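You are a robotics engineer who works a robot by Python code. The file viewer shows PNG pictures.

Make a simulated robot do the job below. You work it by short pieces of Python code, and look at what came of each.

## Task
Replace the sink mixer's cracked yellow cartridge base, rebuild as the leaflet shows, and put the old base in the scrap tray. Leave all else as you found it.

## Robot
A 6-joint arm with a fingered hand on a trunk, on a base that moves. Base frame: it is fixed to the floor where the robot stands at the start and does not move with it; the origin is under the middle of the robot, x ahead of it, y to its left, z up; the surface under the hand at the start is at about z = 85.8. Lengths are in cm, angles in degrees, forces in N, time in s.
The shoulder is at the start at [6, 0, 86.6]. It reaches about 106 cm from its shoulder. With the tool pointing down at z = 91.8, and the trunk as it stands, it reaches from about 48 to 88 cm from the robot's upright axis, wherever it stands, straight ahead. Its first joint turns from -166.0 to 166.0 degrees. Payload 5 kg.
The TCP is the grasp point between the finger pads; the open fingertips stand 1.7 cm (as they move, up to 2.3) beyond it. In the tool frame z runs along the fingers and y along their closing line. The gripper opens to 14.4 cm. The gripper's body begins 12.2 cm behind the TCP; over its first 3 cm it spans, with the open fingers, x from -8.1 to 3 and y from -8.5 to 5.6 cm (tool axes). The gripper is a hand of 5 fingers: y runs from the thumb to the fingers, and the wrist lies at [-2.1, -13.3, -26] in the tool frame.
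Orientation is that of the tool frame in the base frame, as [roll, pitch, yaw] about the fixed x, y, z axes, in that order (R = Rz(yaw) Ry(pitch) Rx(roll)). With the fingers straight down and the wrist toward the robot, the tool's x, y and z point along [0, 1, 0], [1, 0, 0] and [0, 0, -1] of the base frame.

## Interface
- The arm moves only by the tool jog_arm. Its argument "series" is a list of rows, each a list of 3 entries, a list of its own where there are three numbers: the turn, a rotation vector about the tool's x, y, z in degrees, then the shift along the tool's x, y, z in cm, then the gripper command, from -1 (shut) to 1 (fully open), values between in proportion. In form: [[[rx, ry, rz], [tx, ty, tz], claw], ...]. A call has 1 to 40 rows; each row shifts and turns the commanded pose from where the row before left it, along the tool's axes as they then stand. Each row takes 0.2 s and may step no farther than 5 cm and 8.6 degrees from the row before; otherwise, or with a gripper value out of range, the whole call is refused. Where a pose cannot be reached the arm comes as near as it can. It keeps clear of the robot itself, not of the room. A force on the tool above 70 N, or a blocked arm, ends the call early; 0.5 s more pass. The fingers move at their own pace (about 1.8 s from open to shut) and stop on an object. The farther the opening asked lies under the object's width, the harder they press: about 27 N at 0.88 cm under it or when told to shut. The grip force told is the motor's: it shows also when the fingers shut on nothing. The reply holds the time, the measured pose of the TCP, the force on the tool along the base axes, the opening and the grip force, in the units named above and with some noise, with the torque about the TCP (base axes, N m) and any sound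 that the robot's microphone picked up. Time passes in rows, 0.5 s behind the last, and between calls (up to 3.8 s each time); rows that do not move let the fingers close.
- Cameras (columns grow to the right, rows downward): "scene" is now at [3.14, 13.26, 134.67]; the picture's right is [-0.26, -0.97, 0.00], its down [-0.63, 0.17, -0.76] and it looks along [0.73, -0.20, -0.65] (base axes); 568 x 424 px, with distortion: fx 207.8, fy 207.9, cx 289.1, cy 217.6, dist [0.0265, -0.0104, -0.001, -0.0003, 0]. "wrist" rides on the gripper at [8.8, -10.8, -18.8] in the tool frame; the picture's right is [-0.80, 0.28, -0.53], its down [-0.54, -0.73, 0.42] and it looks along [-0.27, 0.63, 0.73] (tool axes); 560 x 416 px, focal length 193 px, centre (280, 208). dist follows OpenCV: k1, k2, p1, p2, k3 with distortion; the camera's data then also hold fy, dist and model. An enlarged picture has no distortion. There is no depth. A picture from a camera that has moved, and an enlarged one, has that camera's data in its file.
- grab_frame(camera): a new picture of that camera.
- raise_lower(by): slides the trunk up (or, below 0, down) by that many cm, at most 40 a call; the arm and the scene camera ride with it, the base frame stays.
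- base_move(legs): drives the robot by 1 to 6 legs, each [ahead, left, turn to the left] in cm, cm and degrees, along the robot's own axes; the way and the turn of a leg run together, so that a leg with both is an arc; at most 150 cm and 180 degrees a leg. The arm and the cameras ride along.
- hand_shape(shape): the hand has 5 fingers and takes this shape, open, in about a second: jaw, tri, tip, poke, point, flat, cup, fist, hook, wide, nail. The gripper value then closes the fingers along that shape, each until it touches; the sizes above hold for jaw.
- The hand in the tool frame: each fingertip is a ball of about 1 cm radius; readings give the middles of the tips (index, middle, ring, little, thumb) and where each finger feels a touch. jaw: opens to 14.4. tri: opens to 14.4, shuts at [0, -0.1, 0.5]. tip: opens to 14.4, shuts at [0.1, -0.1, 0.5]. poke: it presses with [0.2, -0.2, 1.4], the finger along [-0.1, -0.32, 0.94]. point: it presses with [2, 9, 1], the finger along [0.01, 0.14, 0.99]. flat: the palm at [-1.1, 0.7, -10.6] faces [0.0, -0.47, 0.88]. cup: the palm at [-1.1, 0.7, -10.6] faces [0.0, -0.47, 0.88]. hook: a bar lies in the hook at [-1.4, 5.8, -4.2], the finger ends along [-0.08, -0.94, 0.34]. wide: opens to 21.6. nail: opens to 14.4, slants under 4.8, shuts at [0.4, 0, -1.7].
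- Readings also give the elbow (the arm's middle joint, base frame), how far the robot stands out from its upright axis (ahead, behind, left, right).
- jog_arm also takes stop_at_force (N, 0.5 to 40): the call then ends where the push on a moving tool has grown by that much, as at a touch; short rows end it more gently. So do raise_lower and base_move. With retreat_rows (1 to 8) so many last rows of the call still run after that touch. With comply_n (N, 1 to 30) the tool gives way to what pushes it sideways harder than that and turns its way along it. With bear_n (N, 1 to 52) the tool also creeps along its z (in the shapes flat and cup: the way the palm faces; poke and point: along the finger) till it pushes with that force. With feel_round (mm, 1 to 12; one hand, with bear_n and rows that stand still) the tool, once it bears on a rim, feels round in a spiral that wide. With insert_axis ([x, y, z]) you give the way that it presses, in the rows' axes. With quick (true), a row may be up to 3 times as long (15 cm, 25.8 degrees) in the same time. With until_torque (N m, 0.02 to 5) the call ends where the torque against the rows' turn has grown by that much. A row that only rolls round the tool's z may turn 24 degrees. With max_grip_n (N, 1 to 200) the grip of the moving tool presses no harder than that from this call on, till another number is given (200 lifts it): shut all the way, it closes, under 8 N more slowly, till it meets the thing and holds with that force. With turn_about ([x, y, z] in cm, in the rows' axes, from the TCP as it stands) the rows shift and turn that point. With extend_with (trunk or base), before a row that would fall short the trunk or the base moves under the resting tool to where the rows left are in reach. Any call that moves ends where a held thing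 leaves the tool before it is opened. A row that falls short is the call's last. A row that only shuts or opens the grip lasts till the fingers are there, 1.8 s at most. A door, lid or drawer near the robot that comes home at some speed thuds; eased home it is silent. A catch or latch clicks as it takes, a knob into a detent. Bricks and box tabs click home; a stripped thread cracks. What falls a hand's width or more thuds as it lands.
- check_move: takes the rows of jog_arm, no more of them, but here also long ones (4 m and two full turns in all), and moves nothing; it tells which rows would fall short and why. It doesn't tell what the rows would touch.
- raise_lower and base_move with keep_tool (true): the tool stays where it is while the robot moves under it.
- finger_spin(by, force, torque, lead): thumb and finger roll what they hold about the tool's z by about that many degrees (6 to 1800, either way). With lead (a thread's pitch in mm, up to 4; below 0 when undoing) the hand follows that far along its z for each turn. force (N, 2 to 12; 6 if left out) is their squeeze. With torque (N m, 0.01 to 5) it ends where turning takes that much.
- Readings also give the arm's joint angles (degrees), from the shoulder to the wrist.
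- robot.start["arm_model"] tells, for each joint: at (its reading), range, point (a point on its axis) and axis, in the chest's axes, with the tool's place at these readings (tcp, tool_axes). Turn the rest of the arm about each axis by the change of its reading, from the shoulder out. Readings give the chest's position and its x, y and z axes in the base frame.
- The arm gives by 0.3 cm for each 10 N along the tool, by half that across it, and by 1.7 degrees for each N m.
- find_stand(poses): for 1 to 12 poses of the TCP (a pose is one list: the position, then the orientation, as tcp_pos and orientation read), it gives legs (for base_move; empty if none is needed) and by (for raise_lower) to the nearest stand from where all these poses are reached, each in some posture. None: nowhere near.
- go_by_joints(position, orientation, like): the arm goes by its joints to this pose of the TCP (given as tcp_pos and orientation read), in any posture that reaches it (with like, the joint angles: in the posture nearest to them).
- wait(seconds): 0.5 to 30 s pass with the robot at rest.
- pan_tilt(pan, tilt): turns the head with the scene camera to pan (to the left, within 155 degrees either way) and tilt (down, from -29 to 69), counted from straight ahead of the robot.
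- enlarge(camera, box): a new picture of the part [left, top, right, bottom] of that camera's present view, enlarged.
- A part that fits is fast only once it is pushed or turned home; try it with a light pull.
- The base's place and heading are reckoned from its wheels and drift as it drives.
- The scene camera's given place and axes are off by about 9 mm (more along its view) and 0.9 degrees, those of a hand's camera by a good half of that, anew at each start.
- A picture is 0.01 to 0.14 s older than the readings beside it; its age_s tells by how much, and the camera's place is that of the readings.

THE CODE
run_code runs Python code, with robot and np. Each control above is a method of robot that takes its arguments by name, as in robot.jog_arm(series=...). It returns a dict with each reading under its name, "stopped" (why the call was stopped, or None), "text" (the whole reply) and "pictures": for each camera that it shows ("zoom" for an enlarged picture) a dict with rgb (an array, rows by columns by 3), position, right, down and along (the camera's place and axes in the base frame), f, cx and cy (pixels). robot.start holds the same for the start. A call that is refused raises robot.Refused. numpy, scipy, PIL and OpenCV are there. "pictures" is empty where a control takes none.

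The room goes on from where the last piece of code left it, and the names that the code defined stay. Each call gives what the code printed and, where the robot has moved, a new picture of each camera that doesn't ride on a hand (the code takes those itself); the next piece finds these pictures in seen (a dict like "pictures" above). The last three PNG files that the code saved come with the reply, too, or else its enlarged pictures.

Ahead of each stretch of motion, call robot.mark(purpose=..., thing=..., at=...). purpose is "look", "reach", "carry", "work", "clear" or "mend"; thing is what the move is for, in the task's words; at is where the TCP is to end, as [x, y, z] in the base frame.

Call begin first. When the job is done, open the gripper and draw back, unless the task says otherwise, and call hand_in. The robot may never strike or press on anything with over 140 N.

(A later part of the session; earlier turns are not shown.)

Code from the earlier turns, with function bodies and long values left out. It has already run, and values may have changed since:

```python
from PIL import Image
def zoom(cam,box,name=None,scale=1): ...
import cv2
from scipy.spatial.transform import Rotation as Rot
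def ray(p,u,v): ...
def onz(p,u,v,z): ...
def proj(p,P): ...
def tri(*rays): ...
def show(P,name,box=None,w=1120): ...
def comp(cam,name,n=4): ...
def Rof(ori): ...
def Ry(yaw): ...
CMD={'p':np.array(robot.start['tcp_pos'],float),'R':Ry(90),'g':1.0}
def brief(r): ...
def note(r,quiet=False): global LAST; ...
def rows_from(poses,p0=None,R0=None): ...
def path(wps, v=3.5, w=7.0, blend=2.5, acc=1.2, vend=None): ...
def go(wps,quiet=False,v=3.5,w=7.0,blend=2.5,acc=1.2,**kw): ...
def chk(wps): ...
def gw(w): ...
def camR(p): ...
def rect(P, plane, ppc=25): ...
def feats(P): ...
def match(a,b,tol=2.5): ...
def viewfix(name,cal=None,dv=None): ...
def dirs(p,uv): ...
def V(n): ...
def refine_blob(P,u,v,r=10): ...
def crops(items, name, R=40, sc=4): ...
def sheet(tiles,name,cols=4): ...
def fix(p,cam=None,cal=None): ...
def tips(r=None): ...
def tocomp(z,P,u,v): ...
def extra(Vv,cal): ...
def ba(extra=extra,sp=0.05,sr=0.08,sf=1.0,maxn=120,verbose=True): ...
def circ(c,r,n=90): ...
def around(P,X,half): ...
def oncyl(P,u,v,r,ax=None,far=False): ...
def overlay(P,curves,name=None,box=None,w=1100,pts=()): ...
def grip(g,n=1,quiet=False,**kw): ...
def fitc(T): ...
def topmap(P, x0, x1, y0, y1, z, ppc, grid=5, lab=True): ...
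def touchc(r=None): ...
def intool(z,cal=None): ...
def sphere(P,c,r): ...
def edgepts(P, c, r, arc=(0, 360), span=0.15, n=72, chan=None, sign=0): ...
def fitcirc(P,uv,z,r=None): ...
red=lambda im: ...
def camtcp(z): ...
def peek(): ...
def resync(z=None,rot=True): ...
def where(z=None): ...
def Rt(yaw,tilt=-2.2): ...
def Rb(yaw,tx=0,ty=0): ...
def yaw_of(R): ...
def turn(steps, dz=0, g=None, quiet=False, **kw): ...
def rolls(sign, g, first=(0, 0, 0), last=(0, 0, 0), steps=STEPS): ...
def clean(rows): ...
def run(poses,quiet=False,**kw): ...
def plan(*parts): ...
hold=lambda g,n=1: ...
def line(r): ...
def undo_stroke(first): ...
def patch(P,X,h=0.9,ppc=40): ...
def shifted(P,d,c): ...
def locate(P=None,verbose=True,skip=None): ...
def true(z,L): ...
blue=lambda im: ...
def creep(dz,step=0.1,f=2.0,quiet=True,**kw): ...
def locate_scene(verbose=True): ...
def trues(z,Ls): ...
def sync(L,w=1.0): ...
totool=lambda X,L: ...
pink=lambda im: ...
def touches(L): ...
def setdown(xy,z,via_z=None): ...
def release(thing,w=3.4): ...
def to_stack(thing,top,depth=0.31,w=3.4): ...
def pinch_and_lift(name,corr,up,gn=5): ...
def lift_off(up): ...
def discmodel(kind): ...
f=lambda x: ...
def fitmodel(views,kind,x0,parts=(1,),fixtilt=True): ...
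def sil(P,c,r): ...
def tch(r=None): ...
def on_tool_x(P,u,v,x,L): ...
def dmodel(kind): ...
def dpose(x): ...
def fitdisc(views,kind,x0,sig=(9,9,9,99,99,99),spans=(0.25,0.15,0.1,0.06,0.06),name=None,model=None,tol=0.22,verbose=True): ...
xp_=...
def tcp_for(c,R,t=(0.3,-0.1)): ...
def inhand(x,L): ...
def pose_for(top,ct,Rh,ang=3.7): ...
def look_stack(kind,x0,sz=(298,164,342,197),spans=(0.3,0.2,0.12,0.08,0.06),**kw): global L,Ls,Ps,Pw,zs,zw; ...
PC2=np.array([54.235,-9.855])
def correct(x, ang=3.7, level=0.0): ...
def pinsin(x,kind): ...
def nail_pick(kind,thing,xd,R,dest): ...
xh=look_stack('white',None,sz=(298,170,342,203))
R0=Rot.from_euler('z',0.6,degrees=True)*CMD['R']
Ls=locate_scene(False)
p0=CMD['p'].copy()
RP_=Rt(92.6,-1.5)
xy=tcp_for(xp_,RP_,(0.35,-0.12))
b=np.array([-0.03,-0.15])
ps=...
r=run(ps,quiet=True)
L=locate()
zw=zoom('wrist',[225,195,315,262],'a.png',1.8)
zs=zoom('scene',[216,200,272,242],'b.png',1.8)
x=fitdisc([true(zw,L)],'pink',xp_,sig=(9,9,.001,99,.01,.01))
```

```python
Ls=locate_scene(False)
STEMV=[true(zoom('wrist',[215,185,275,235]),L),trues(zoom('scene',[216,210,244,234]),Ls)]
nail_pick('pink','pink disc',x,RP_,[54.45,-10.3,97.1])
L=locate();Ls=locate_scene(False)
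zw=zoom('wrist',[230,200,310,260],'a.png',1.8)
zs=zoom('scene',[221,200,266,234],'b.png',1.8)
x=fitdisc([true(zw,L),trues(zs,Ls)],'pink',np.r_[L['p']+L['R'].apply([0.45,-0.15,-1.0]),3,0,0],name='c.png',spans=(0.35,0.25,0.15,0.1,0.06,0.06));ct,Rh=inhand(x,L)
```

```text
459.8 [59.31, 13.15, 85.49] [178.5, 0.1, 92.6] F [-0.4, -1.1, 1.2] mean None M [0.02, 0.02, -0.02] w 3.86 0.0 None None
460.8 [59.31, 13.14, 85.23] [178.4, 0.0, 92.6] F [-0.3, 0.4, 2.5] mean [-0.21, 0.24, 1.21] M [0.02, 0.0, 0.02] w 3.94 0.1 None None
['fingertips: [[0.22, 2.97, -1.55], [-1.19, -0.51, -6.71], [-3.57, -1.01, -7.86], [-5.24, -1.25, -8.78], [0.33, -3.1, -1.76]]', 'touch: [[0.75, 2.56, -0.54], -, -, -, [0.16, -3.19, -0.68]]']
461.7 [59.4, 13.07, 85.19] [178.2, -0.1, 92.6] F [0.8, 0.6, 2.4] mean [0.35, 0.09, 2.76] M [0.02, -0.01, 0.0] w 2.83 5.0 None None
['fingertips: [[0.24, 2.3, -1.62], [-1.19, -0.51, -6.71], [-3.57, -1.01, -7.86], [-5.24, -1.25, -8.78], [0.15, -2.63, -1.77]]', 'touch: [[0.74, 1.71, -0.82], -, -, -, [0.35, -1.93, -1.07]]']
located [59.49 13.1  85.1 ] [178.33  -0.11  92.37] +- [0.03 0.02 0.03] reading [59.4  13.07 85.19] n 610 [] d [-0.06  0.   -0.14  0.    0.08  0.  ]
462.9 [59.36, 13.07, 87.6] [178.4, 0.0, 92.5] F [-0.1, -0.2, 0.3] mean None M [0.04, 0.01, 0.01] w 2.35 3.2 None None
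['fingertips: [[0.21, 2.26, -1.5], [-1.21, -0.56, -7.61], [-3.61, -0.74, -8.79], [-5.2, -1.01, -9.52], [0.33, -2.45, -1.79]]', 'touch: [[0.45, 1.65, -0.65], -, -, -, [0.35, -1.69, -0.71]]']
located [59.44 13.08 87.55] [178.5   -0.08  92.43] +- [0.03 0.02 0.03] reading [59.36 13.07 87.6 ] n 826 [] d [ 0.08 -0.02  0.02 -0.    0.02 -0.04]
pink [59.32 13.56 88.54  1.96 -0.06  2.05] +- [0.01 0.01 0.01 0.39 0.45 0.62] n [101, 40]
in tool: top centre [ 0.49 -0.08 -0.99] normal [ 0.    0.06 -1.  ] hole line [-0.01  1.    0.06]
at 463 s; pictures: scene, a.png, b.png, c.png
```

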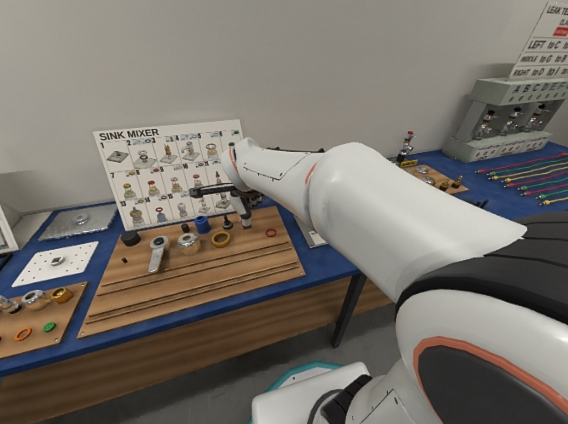

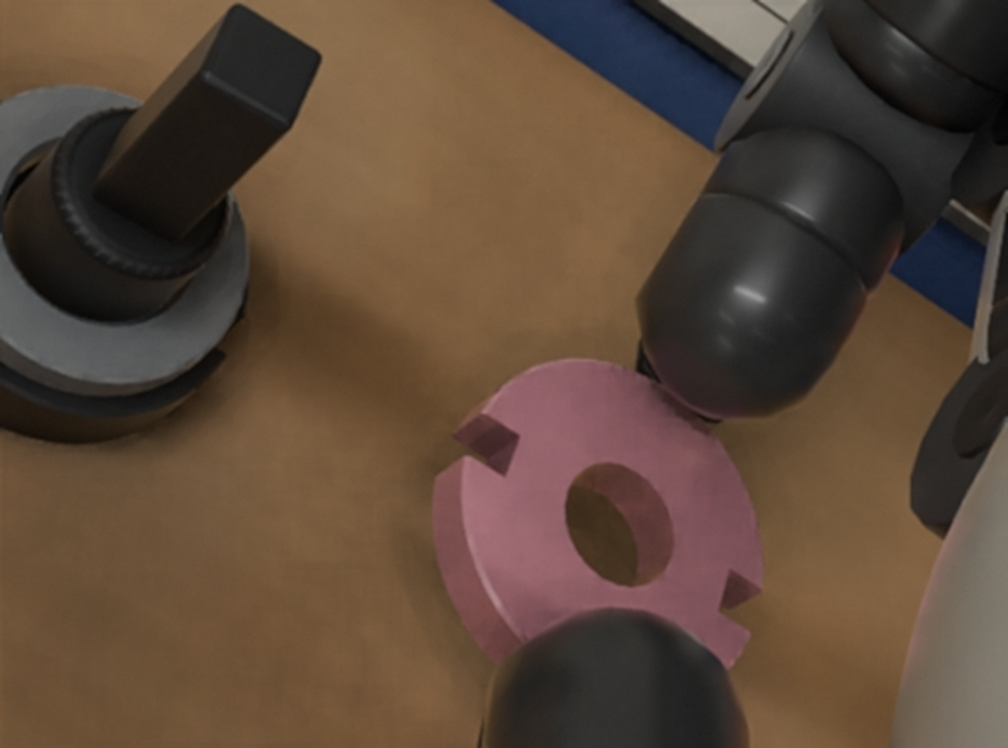

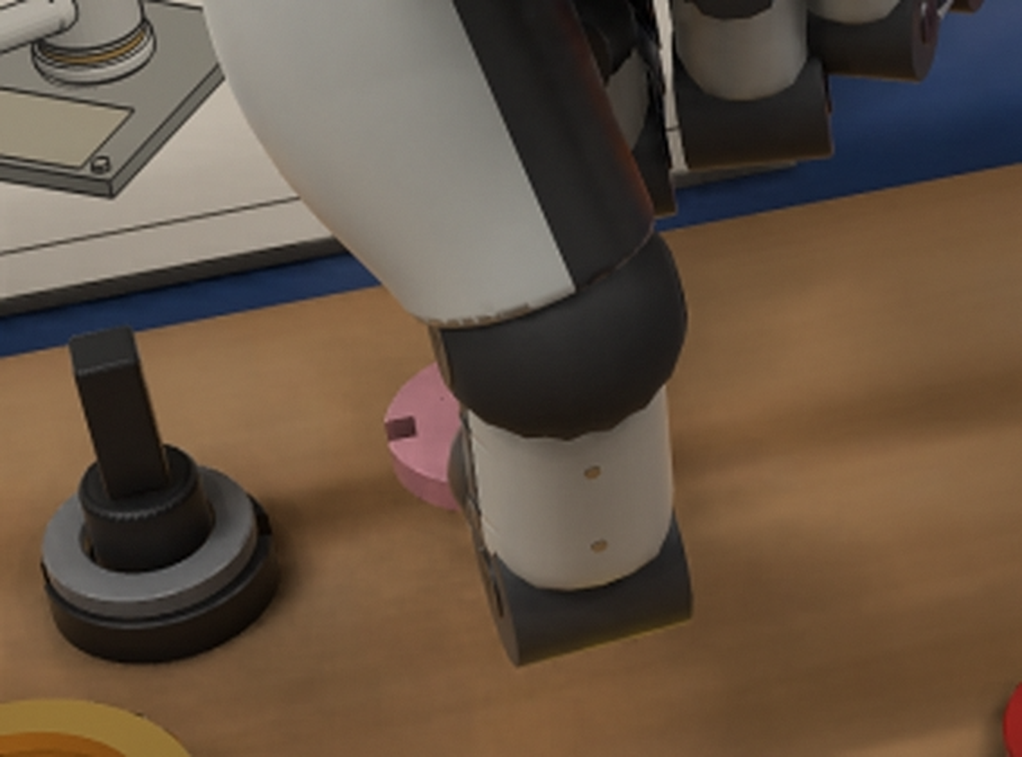

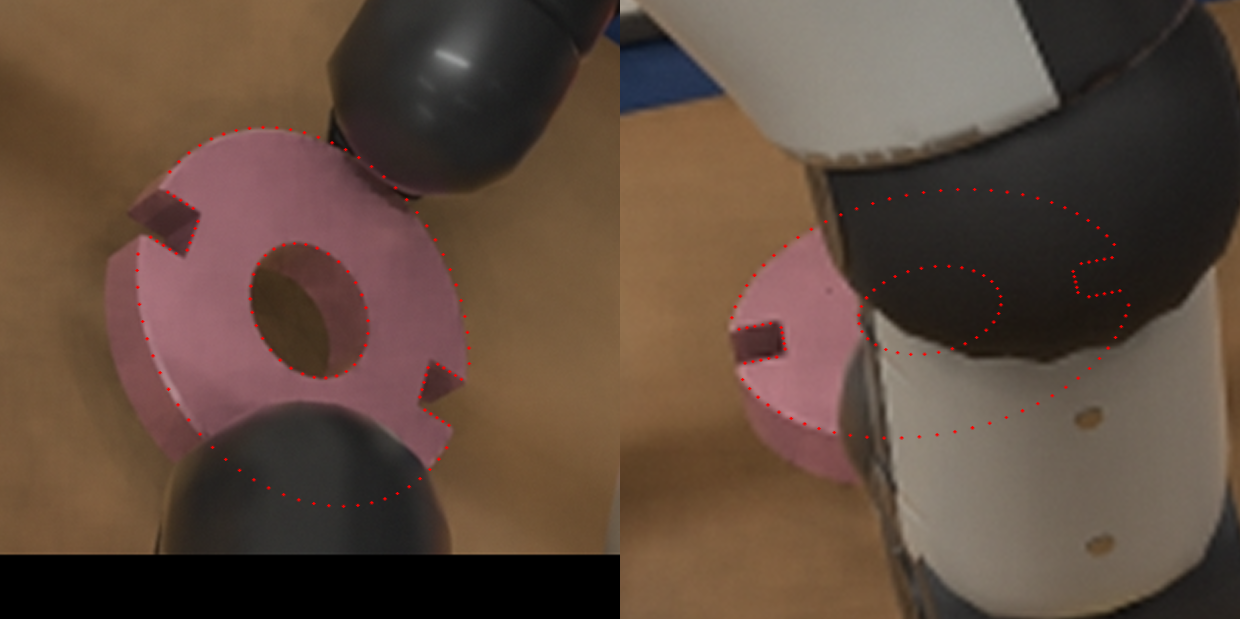

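```python
CMD['p']=L['p'].copy()
p1,R1=pose_for((54.235,-9.855,99.6),ct,Rh,3.4);print(p1,R1.as_euler('xyz',degrees=True))
b=np.array([0.0,0.12,0.0])
r=go([(CMD['p']+[0,-1,7],None,None),((55,-4,101),R1,None),(p1+b+[0,0,1.8],R1,None),(p1+b,R1,None)],quiet=True,v=2.4,acc=0.55,blend=3,max_grip_n=6);line(r);tch()
xh=look_stack('pink',None);pinsin(xh,'pink');ct,Rh=inhand(xh,L)
E1=xh[:2]-PC2
p0,R0=correct(xh,ang=3.3,level=0.5);c1=(p0-CMD['p'])[:2];print(c1)
dz=xh[2]-99.33
if 0.05<dz<0.5 and abs(E1).max()<0.3:
    r=run([(p0+[0,0,-dz/2],R0,-1),(p0+[0,0,-dz],R0,-1)],quiet=True,max_grip_n=6);line(r)
    xh=look_stack('pink',None);pinsin(xh,'pink')
```

```text
[ 54.41 -10.34  98.62] [176.45  -0.06  93.86]
467.1 [54.34, -10.26, 98.69] [176.4, -0.2, 93.7] F [-0.1, 0.1, 0.2] mean None M [0.01, 0.0, 0.0] w 2.23 3.0 None None
['fingertips: [[0.29, 2.12, -1.59], [-1.26, -0.44, -7.69], [-3.51, -0.81, -8.7], [-5.2, -1.01, -9.52], [0.26, -2.52, -1.75]]', 'touch: [[0.35, 1.49, -0.6], -, -, -, [0.38, -1.81, -0.72]]']
located [ 54.4  -10.41  98.55] [176.56  -0.2   93.66] +- [0.01 0.01 0.02] reading [ 54.34 -10.26  98.69] n 548 ['BR', 'FR', 'pBL', 'pFL', 'pFR'] d [ 0.04 -0.15 -0.09 -0.08 -0.01 -0.01]
pink [54.21 -9.98 99.44  4.58  0.23 -1.87] +- [0.01 0.01 0.01 0.34 0.41 0.55] n [98, 66]
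in tool: top centre [ 0.44 -0.11 -0.89] normal [ 0.    0.03 -1.  ] hole line [0.02 1.   0.03]
L tip [ 0.04  1.6  -0.76] axis at top [0.07 1.6 ] at bottom [0.05 1.6 ]
R tip [-0.   -1.32 -0.76] axis at top [ 0.02 -1.32] at bottom [ 0.   -1.32]
in tool: top centre [ 0.44 -0.11 -0.89] normal [ 0.    0.03 -1.  ] hole line [0.02 1.   0.03]
[-0.    0.12]
467.7 [54.17, -10.04, 98.46] [177.1, 0.2, 92.7] F [-0.2, 0.1, -0.9] mean None M [0.02, -0.03, -0.03] w 2.23 2.9 None None
located [ 54.38 -10.22  98.41] [177.21   0.15  92.64] +- [0.01 0.01 0.02] reading [ 54.17 -10.04  98.46] n 486 ['BR', 'FR', 'pBL', 'pFL', 'pFR'] d [ 0.14 -0.16 -0.03 -0.03 -0.03  0.05]
pink [54.19 -9.77 99.33  3.43 -0.34 -0.74] +- [0.01 0.01 0.01 0.33 0.37 0.51] n [98, 68]
in tool: top centre [ 0.46 -0.13 -0.93] normal [ 0.    0.04 -1.  ] hole line [0.01 1.   0.04]
L tip [ 0.04  1.39 -0.64] axis at top [0.05 1.39] at bottom [0.04 1.39]
R tip [ 0.05 -1.53 -0.66] axis at top [ 0.06 -1.54] at bottom [ 0.05 -1.53]
at 468 s; pictures: scene, a.png, b.png, c.png
```

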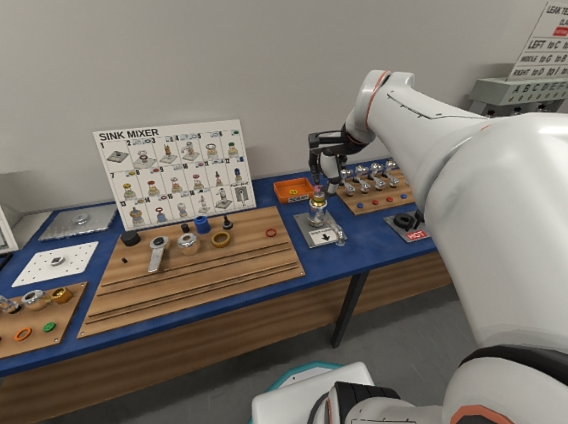

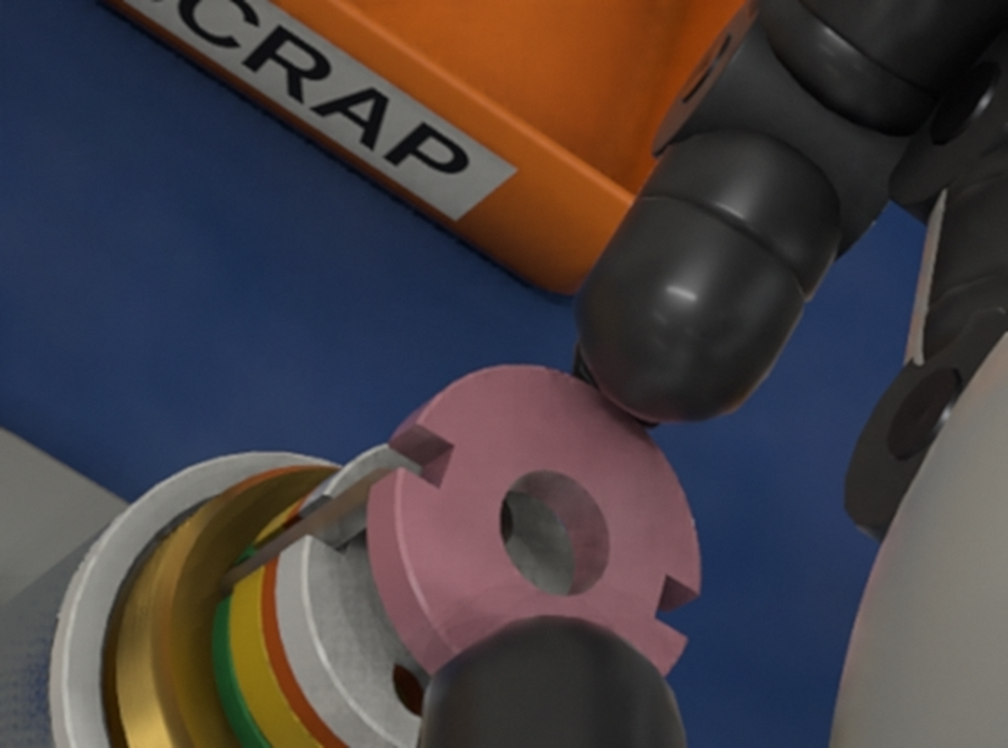

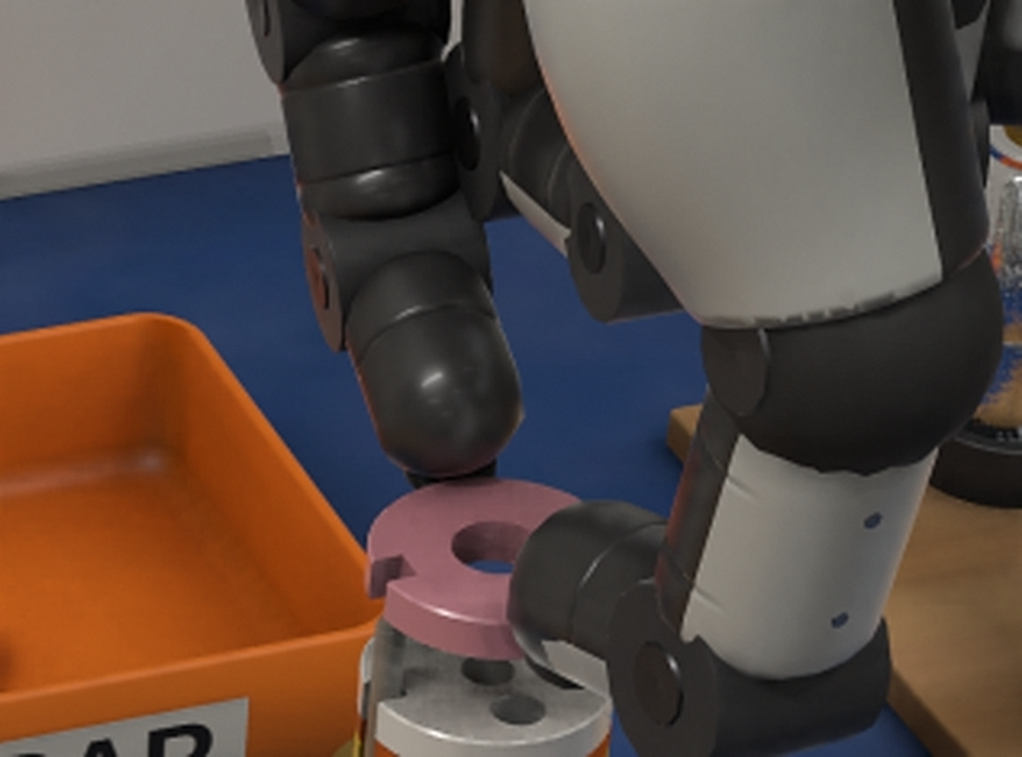

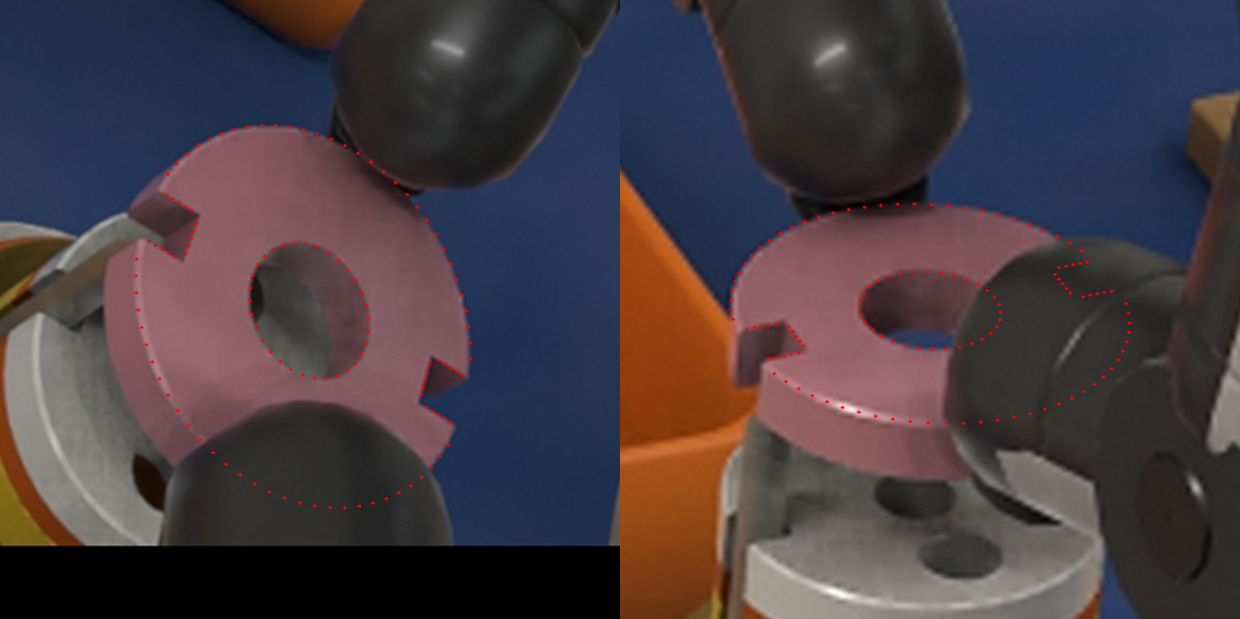

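```python
p0=CMD['p']+[0.035,-0.06,0];R0=CMD['R']
r=run([(p0+[0,0,-0.08],R0,-1),(p0+[0,0,-0.35],R0,-1),(p0+[0,0,-0.65],R0,-1)],quiet=True,max_grip_n=6);line(r)
ct,Rh=inhand(xh,L)
xh=look_stack('pink',None,sz=(298,170,342,203));pinsin(xh,'pink')
```

```text
468.6 [54.33, -10.23, 97.93] [177.1, 0.2, 92.7] F [-0.2, 0.5, -0.6] mean None M [0.0, 0.01, -0.01] w 2.23 2.9 None None
in tool: top centre [ 0.46 -0.13 -0.93] normal [ 0.    0.04 -1.  ] hole line [0.01 1.   0.04]
located [ 54.46 -10.38  97.81] [177.21   0.14  92.7 ] +- [0.01 0.01 0.02] reading [ 54.33 -10.23  97.93] n 268 ['BR', 'FR', 'pBL', 'pFL', 'pFR'] d [ 0.1  -0.26 -0.05 -0.05 -0.   -0.03]
pink [54.25 -9.89 98.71  2.61 -0.66 -2.03] +- [0.01 0.01 0.01 0.33 0.4  0.56] n [97, 66]
in tool: top centre [ 0.49 -0.14 -0.92] normal [ 0.01  0.01 -1.  ] hole line [-0.    1.    0.01]
L tip [-0.04  1.51 -0.01] axis at top [-0.04  1.51] at bottom [-0.06  1.52]
R tip [ 0.02 -1.41 -0.05] axis at top [ 0.02 -1.41] at bottom [ 0.  -1.4]
at 469 s; pictures: scene, a.png, b.png, c.png
```

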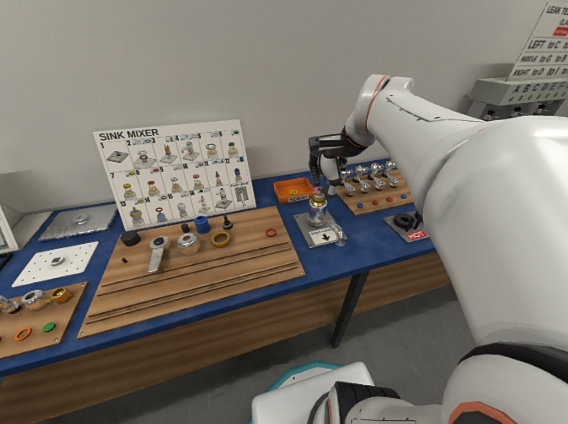

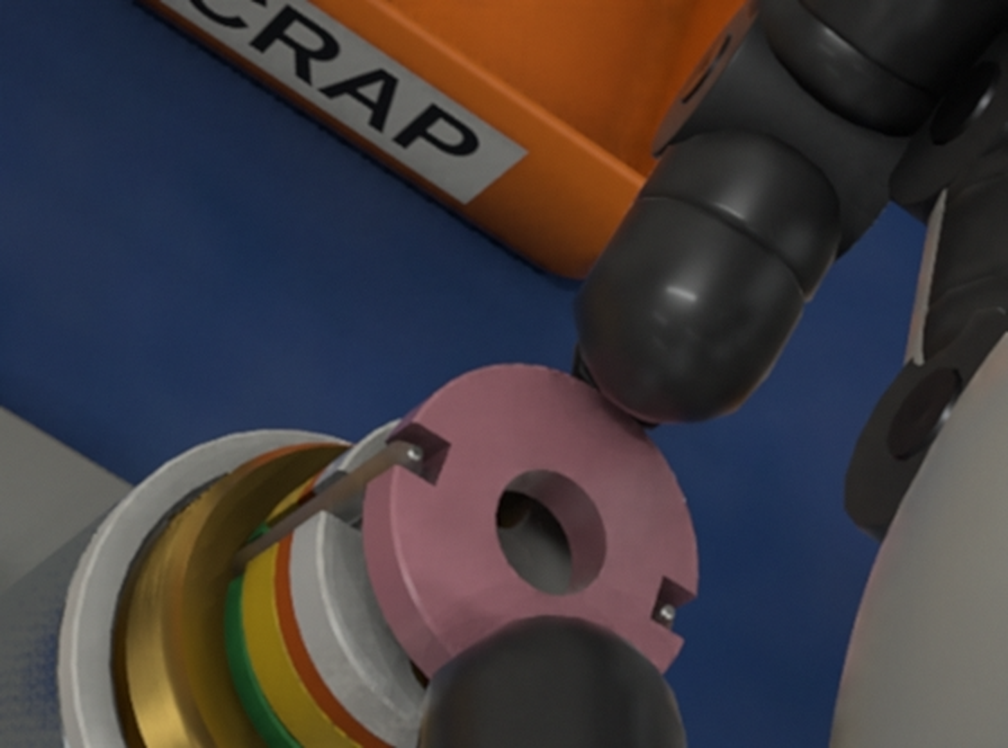

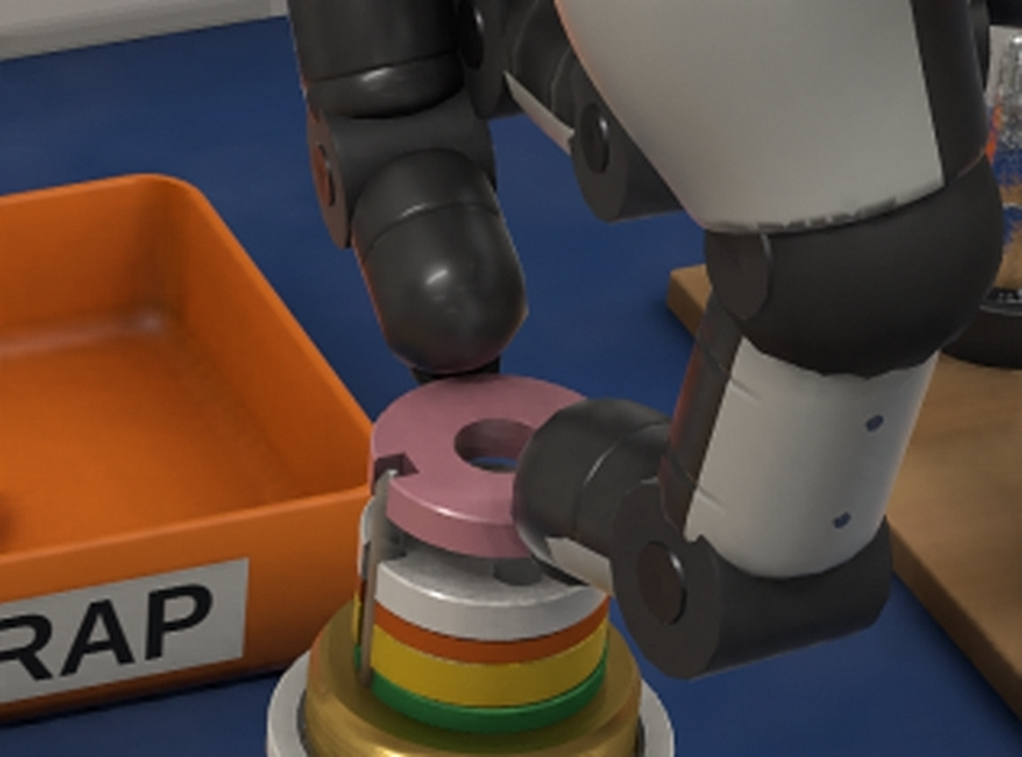

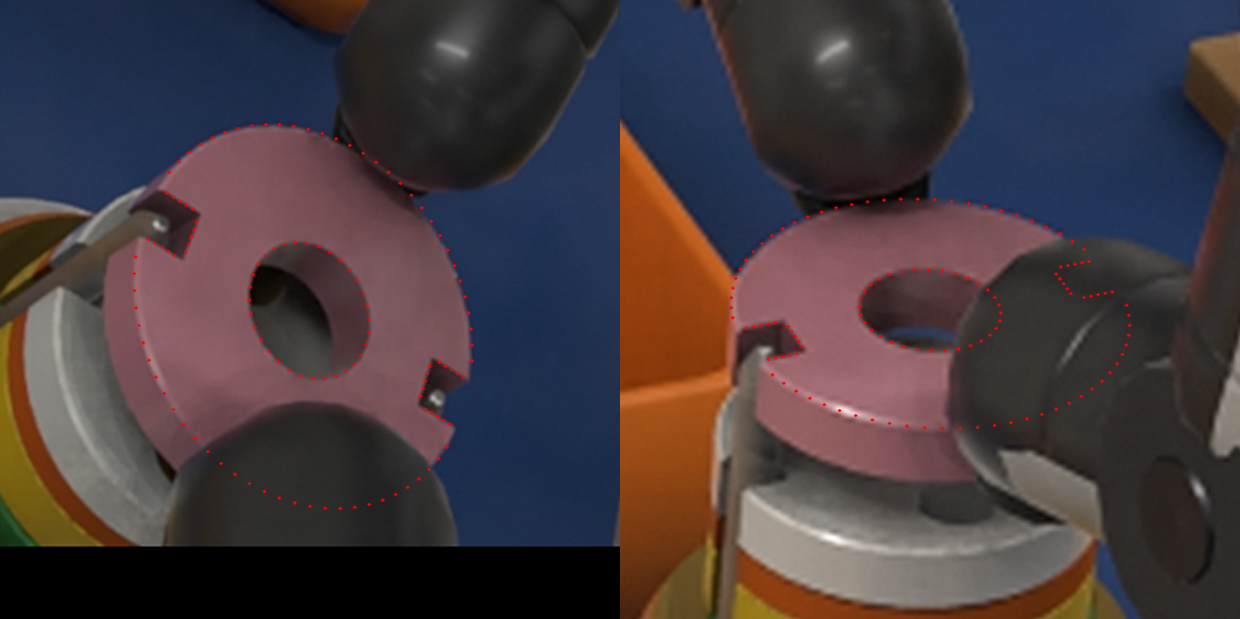

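```python
p0=CMD['p']+[0,0.03,0];R0=Rot.from_euler('z',0.6,degrees=True)*CMD['R']
r=run([(p0+[0,0,-d_],R0,-1) for d_ in (0.25,0.47,0.58)],quiet=True,max_grip_n=6);line(r)
robot.mark(purpose='clear',thing='pink disc',at=[55,-7,103])
r=grip(gw(3.8),1,quiet=True);line(r)
L=locate();Ls=locate_scene(False)
zw=zoom('wrist',[235,200,315,260]);zs=zoom('scene',[298,174,342,207],'b.png',1.8)
x=fitdisc([true(zw,L),trues(zs,Ls)],'pink',[54.24,-9.85,98.07,3.5,0,0])
Image.fromarray(np.hstack([cv2.resize(STEMV[0]['rgb'],None,fx=1.3,fy=1.3,interpolation=cv2.INTER_CUBIC)[:540],cv2.resize(STEMV[1]['rgb'],None,fx=1.3,fy=1.3,interpolation=cv2.INTER_CUBIC)[:540]])).save('a.png');print([P['rgb'].shape for P in STEMV])
```

```text
469.4 [54.26, -10.23, 97.48] [177.1, 0.2, 93.2] F [1.2, -0.5, 0.3] mean None M [0.03, -0.02, -0.01] w 2.23 3.3 None None
471.0 [54.21, -10.18, 97.44] [177.1, 0.2, 93.2] F [-0.4, -0.6, -0.1] mean [-0.23, -0.06, -0.05] M [-0.02, -0.03, 0.0] w 3.69 0.1 None None
located [ 54.39 -10.25  97.21] [177.25   0.2   93.17] +- [0.01 0.01 0.02] reading [ 54.21 -10.18  97.44] n 419 ['BR', 'FR', 'pBL', 'pFL', 'pFR'] d [ 0.11 -0.08  0.03  0.07 -0.07 -0.06]
pink [54.23 -9.82 98.01  2.68 -0.09  0.37] +- [0.01 0.01 0.01 0.38 0.38 0.33] n [107, 86]
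[(416, 560, 3), (421, 568, 3)]
at 471 s; pictures: scene, b.png, a.png
```

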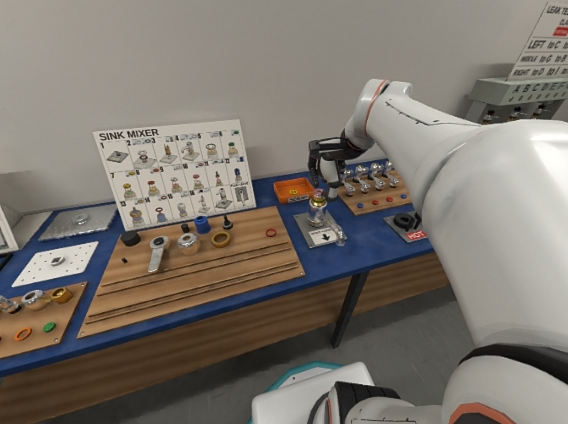

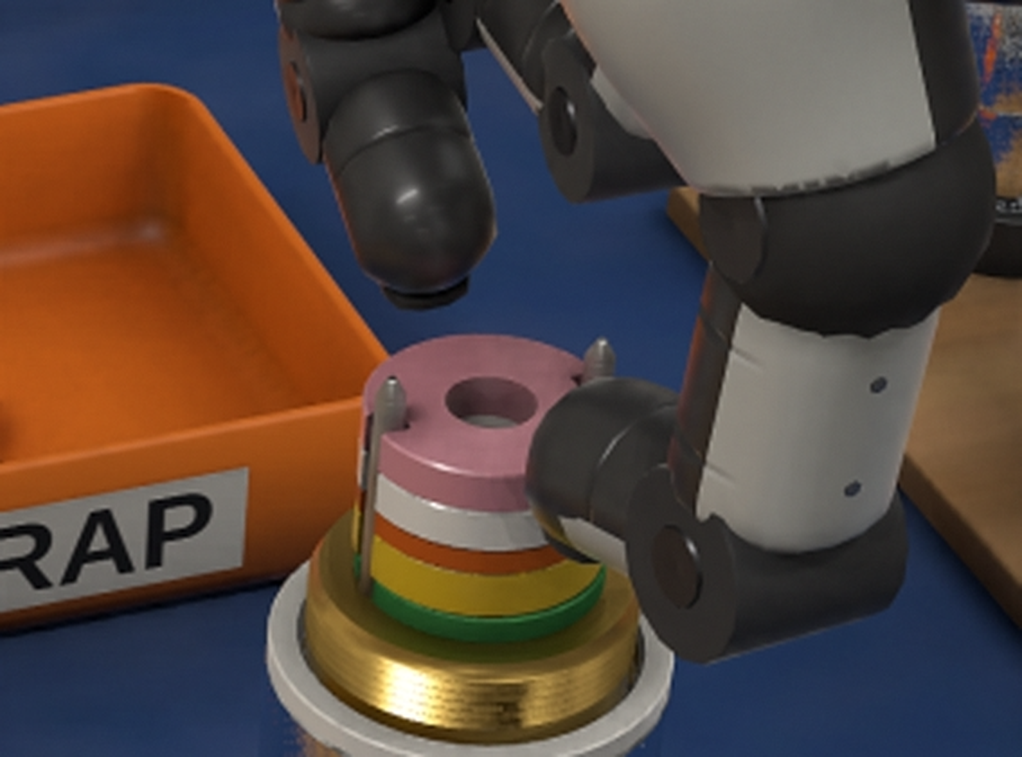

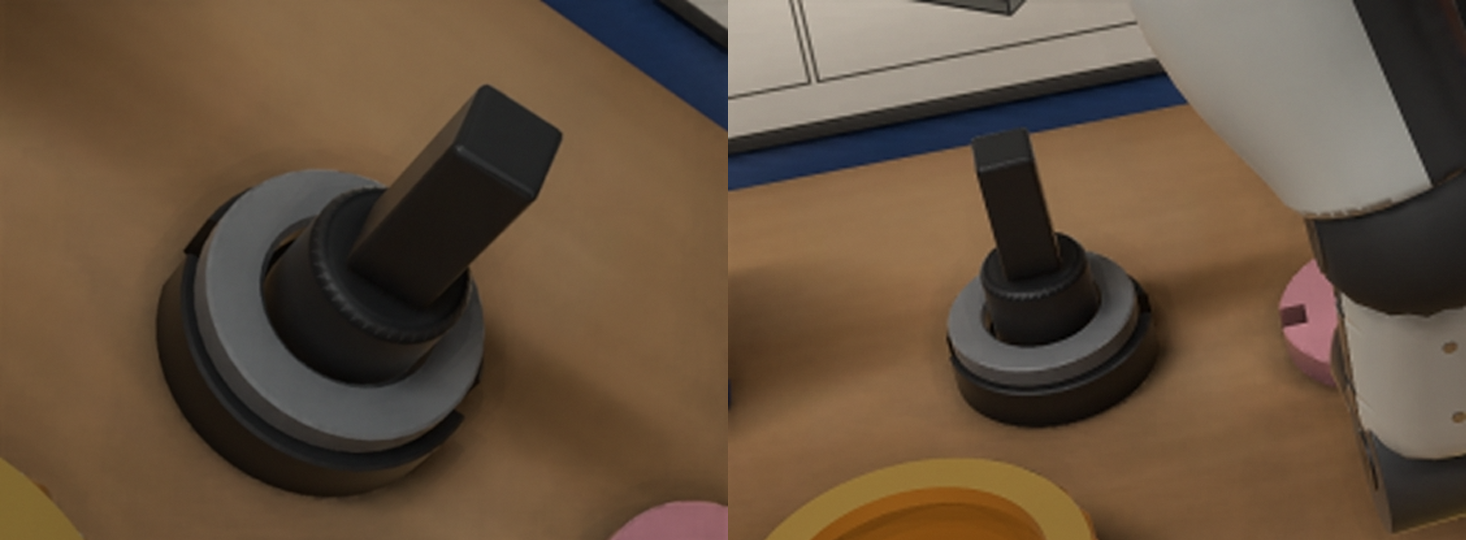

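```python
Aw,As=STEMV
cw=np.array([(486,84),(564,133),(533,201),(455,147)])/1.3;cs_=np.array([(971-728,137),(1027-728,128),(1031-728,161),(975-728,169)])/1.3
C=np.array([tri(ray(Aw,*a),ray(As,*b))[0] for a,b in zip(cw,cs_)]);print(C,C.mean(0))
print([np.degrees(np.arctan2(*(C[i]-C[j])[[1,0]])) for i,j in((0,3),(1,2),(0,1),(3,2))])
def stemcurves(x):
    c,R=dpose(x);a=np.linspace(0,2*np.pi,90)
    rim=lambda r_,z_:np.c_[r_*np.cos(a),r_*np.sin(a),0*a+z_]
    h=0.415;s=np.linspace(0,1,10)[:,None];q=np.array([[h,h,0],[h,-h,0],[-h,-h,0],[-h,h,0],[h,h,0]])
    rod=np.vstack([q[i]*(1-s)+q[i+1]*s+[0,0,z_] for i in range(4) for z_ in(4.58,2.3)])
    n=np.vstack([discmodel('pink')[2]+[0,0,z_] for z_ in(0,0.82)])
    return [c+R.apply(v_) for v_ in(rim(1.66,0),rim(1.66,0.82),rod,n)]
def showstem(views,x,name,h=3.0,zc=1.8):
    o=[]
    for P in views:
        c=np.array(x[:3])+[0,0,zc];u=proj(P,c)[0];hh=P['f']/((c-P['position'])@P['along'])*h
        Q=dict(P);Q['rgb']=(255*(P['rgb']/255.)**0.6).astype(np.uint8)
        o.append(overlay(Q,stemcurves(x),None,box=(u[0]-hh,u[1]-hh,u[0]+hh,u[1]+hh),w=760)[:759])
    Image.fromarray(np.hstack(o)).save(name)
xs_=np.r_[C.mean(0)[:2],85.81,2.0,0,0];showstem(STEMV,xs_,'a.png')
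```

```text
[[60.12 19.24 90.53]
 [60.34 18.38 90.37]
 [59.41 18.34 90.43]
 [59.31 19.19 90.54]] [59.79 18.79 90.47]
[np.float64(3.2980825109376104), np.float64(2.611877846872714), np.float64(104.01767837223603), np.float64(97.21066713666016)]
at 471 s; pictures: a.png
```

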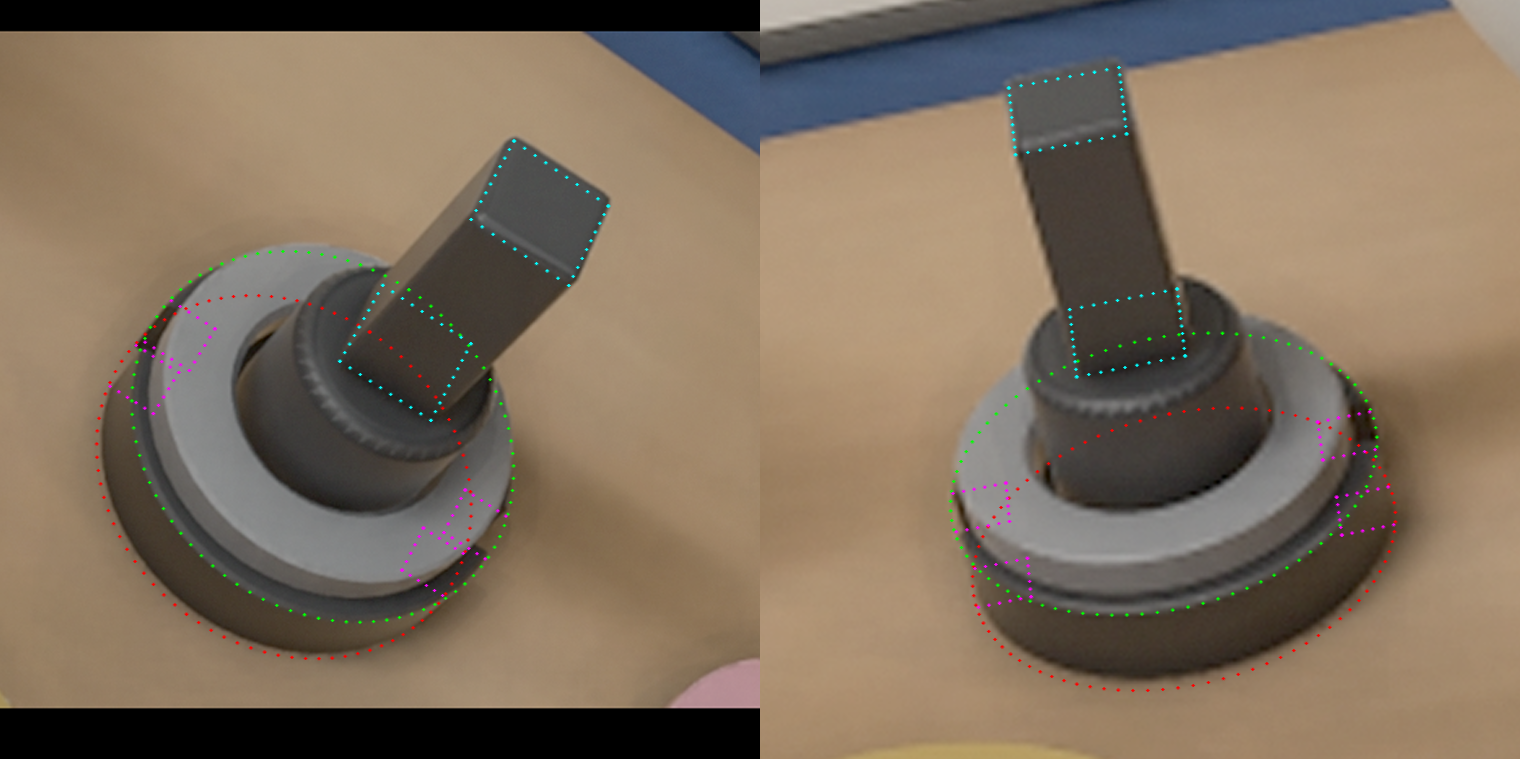

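```python
CMD['p']=L['p'].copy();p0=CMD['p'].copy();RS=Rt(93.0,-3)
r=go([((p0[0],p0[1],100.3),None,gw(4.2)),((55,-6.5,103),RS,gw(8))],quiet=True,v=1.6,acc=0.6,blend=1.0);line(r)
tgt=np.array([60.05,18.69,89.95])
robot.mark(purpose='reach',thing='stem with its washer',at=tgt.tolist())
r=note(robot.hand_shape(shape='tip'),True);CMD['g']=1
b=np.array([0,-0.17,0])
ps=path([((58.5,12,99),RS,gw(3.2)),(tgt+b+[0,0,5],RS,gw(2.6)),(tgt+b+[0,0,0.8],RS,gw(2.4))],v=2.4,acc=0.55,blend=2.5)
r=run(ps,quiet=True);line(r);tch()
L=locate();Ls=locate_scene(False)
zw=zoom('wrist',[230,205,310,265],'a.png',1.8)
zs=zoom('scene',[205,195,255,233],'b.png',1.8)
showstem([true(zw,L),trues(zs,Ls)],[59.85,18.78,85.85,3,0,0],'c.png')
```

```text
473.1 [54.96, -6.45, 102.91] [177.1, -0.2, 93.1] F [-0.3, -0.3, 0.5] mean None M [-0.02, 0.02, 0.0] w 7.55 0.0 None None
478.5 [60.08, 18.64, 90.85] [177.0, -0.2, 93.1] F [0.3, -0.7, 0.7] mean None M [0.01, -0.01, -0.01] w 2.32 0.0 None None
['fingertips: [[-0.02, 2.21, 0.62], [-1.23, -0.6, -6.81], [-3.55, -1.01, -7.88], [-5.24, -1.13, -8.83], [-0.02, -2.45, 0.5]]']
located [60.19 18.66 90.73] [177.15  -0.23  93.14] +- [0.03 0.02 0.03] reading [60.08 18.64 90.85] n 1365 [] d [ 0.05 -0.03 -0.06 -0.06  0.06 -0.06]
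at 479 s; pictures: scene, a.png, b.png, c.png
```

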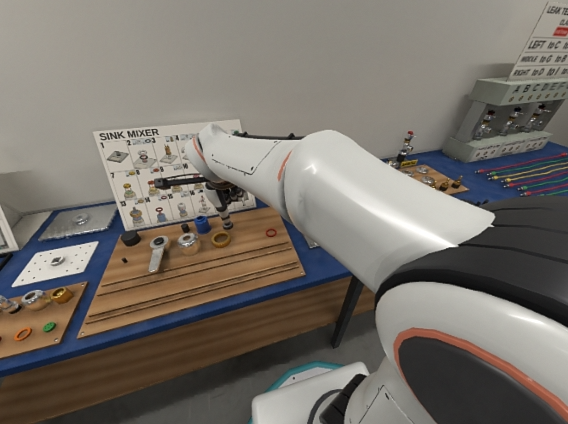

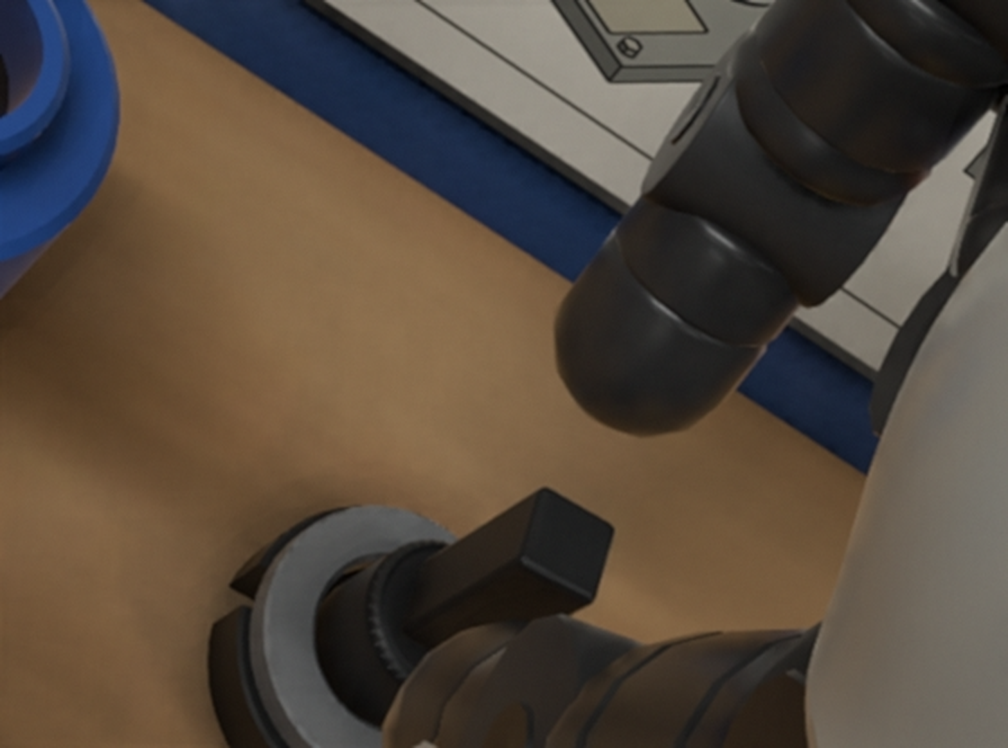

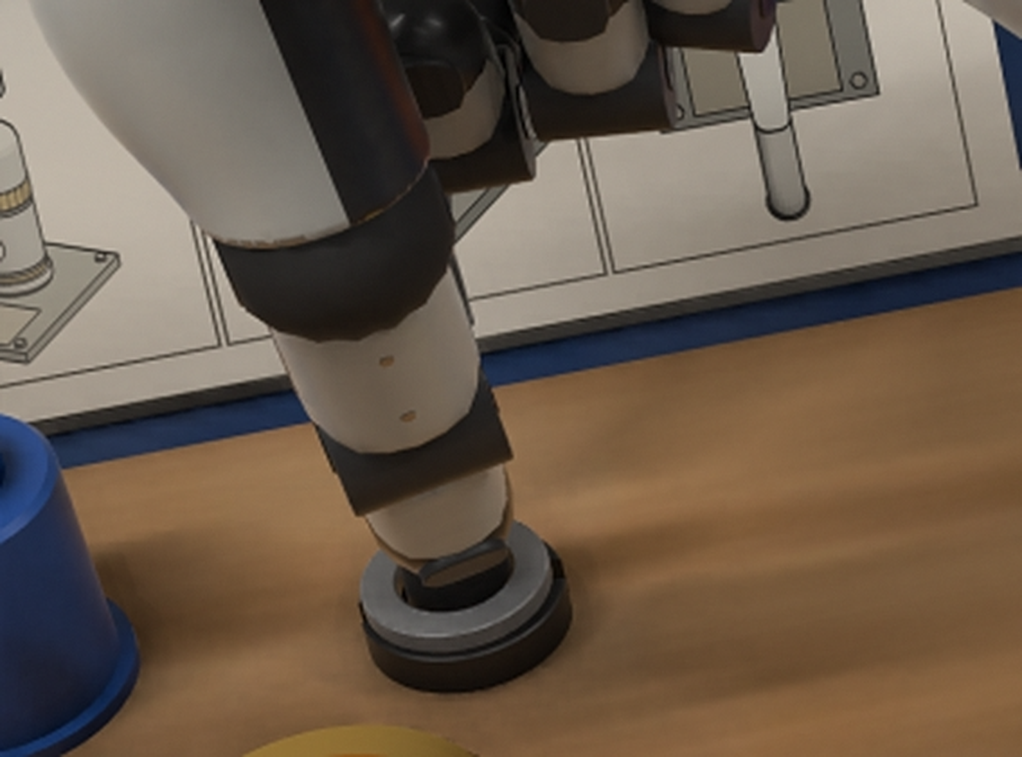

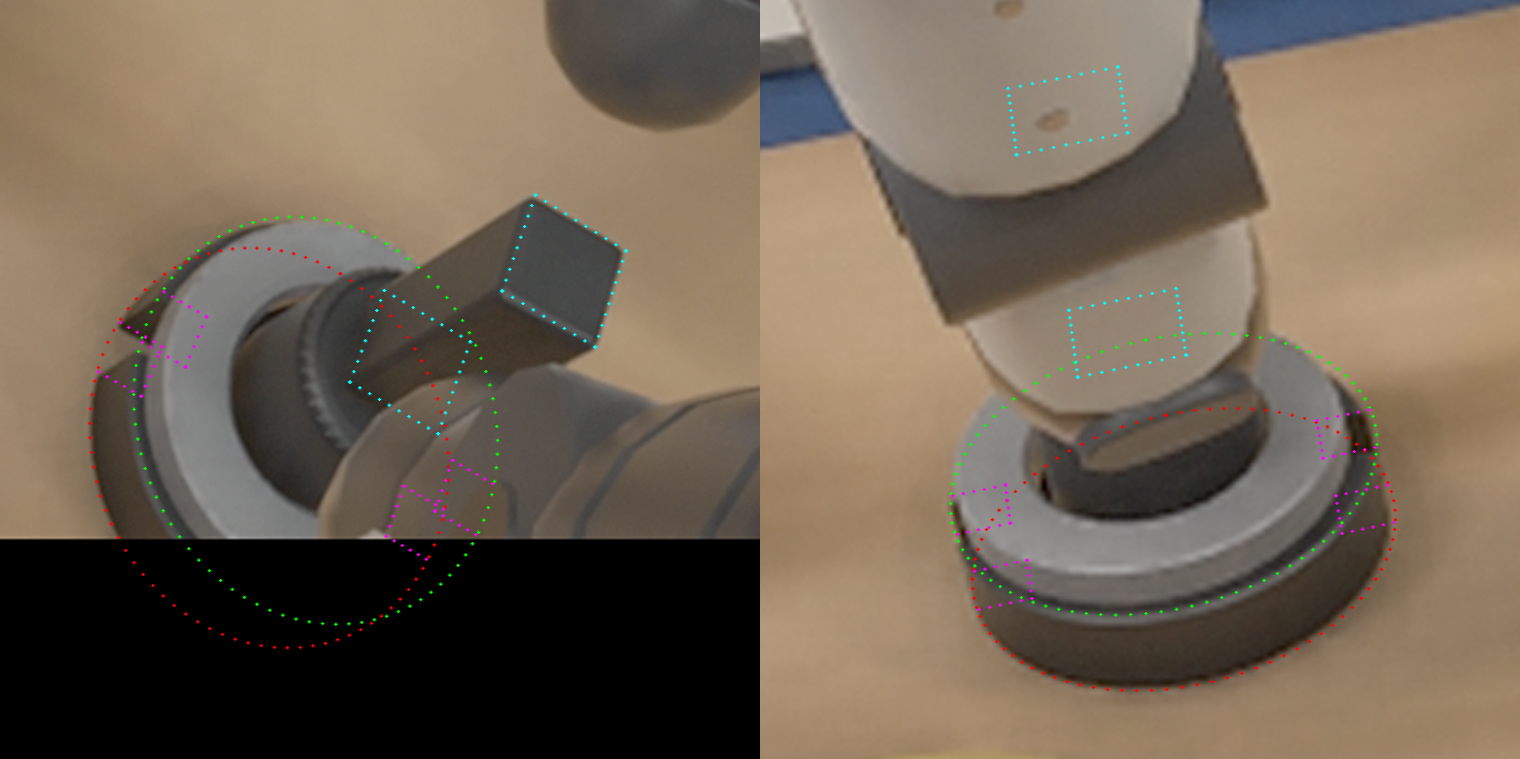

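```python
tgt=np.array([60.0,18.72,89.95]);d=(tgt-L['p'])*[0.8,0.8,1];p0=CMD['p'].copy()
r=run([(p0+d*s,RS,CMD['g']) for s in(0.35,0.75,1)]+[(p0+d,RS,-1)]*2,quiet=True,max_grip_n=10);line(r);tch()
L=locate();CMD['p']=L['p'].copy();LG=L
robot.mark(purpose='carry',thing='stem with its washer',at=[54.39,-9.92,102.17])
p0=CMD['p'].copy()
r=run([(p0+[0,0,d_],RS,-1) for d_ in np.cumsum([0.3,0.6,0.8,0.6])],quiet=True,max_grip_n=10);line(r);tch()
L=locate();Ls=locate_scene(False)
zw=zoom('wrist',[230,212,310,272],'a.png',1.8)
zs=zoom('scene',[205,192,255,230],'b.png',1.8)
cs0=totool([59.85,18.78,85.85],LG);Rs0=LG['R'].inv()*Rot.from_euler('z',3,degrees=True);print(cs0)
def from_tool(ct,Rh,L): return np.r_[L['p']+L['R'].apply(ct),(L['R']*Rh).as_euler('zxy',degrees=True)]
showstem([true(zw,L),trues(zs,Ls)],from_tool(cs0,Rs0,L),'c.png')
```

```text
481.3 [59.95, 18.53, 90.0] [177.0, -0.2, 93.1] F [0.3, 0.6, 0.5] mean [0.12, 0.09, -0.41] M [0.0, -0.03, 0.02] w 0.82 10.1 None None
['fingertips: [[0.22, 1.12, 0.44], [-1.23, -0.61, -7.84], [-3.55, -0.86, -8.8], [-5.18, -0.86, -9.75], [-0.02, -1.37, 0.27]]', 'touch: [[0.07, 0.36, 0.46], -, -, -, [0.13, -0.47, 0.32]]']
located [60.01 18.6  89.93] [177.13  -0.19  93.08] +- [0.03 0.02 0.03] reading [59.95 18.53 90.  ] n 1291 [] d [ 0.07 -0.01  0.04 -0.    0.07  0.02]
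482.6 [59.93, 18.64, 92.37] [176.9, -0.2, 93.0] F [-0.3, 0.3, -0.6] mean None M [-0.01, 0.03, 0.03] w 0.82 9.9 None None
['fingertips: [[0.22, 1.12, 0.44], [-1.1, -0.41, -8.34], [-3.51, -0.69, -9.25], [-5.09, -0.79, -9.97], [-0.02, -1.37, 0.27]]', 'touch: [[0.11, 0.41, 0.51], -, -, -, [0.05, -0.49, 0.31]]']
located [60.02 18.68 92.27] [177.1   -0.21  93.12] +- [0.03 0.02 0.03] reading [59.93 18.64 92.37] n 1526 [] d [ 0.01  0.09 -0.08  0.02  0.09 -0.01]
[ 0.17 -0.35  4.07]
at 483 s; pictures: scene, a.png, b.png, c.png
```

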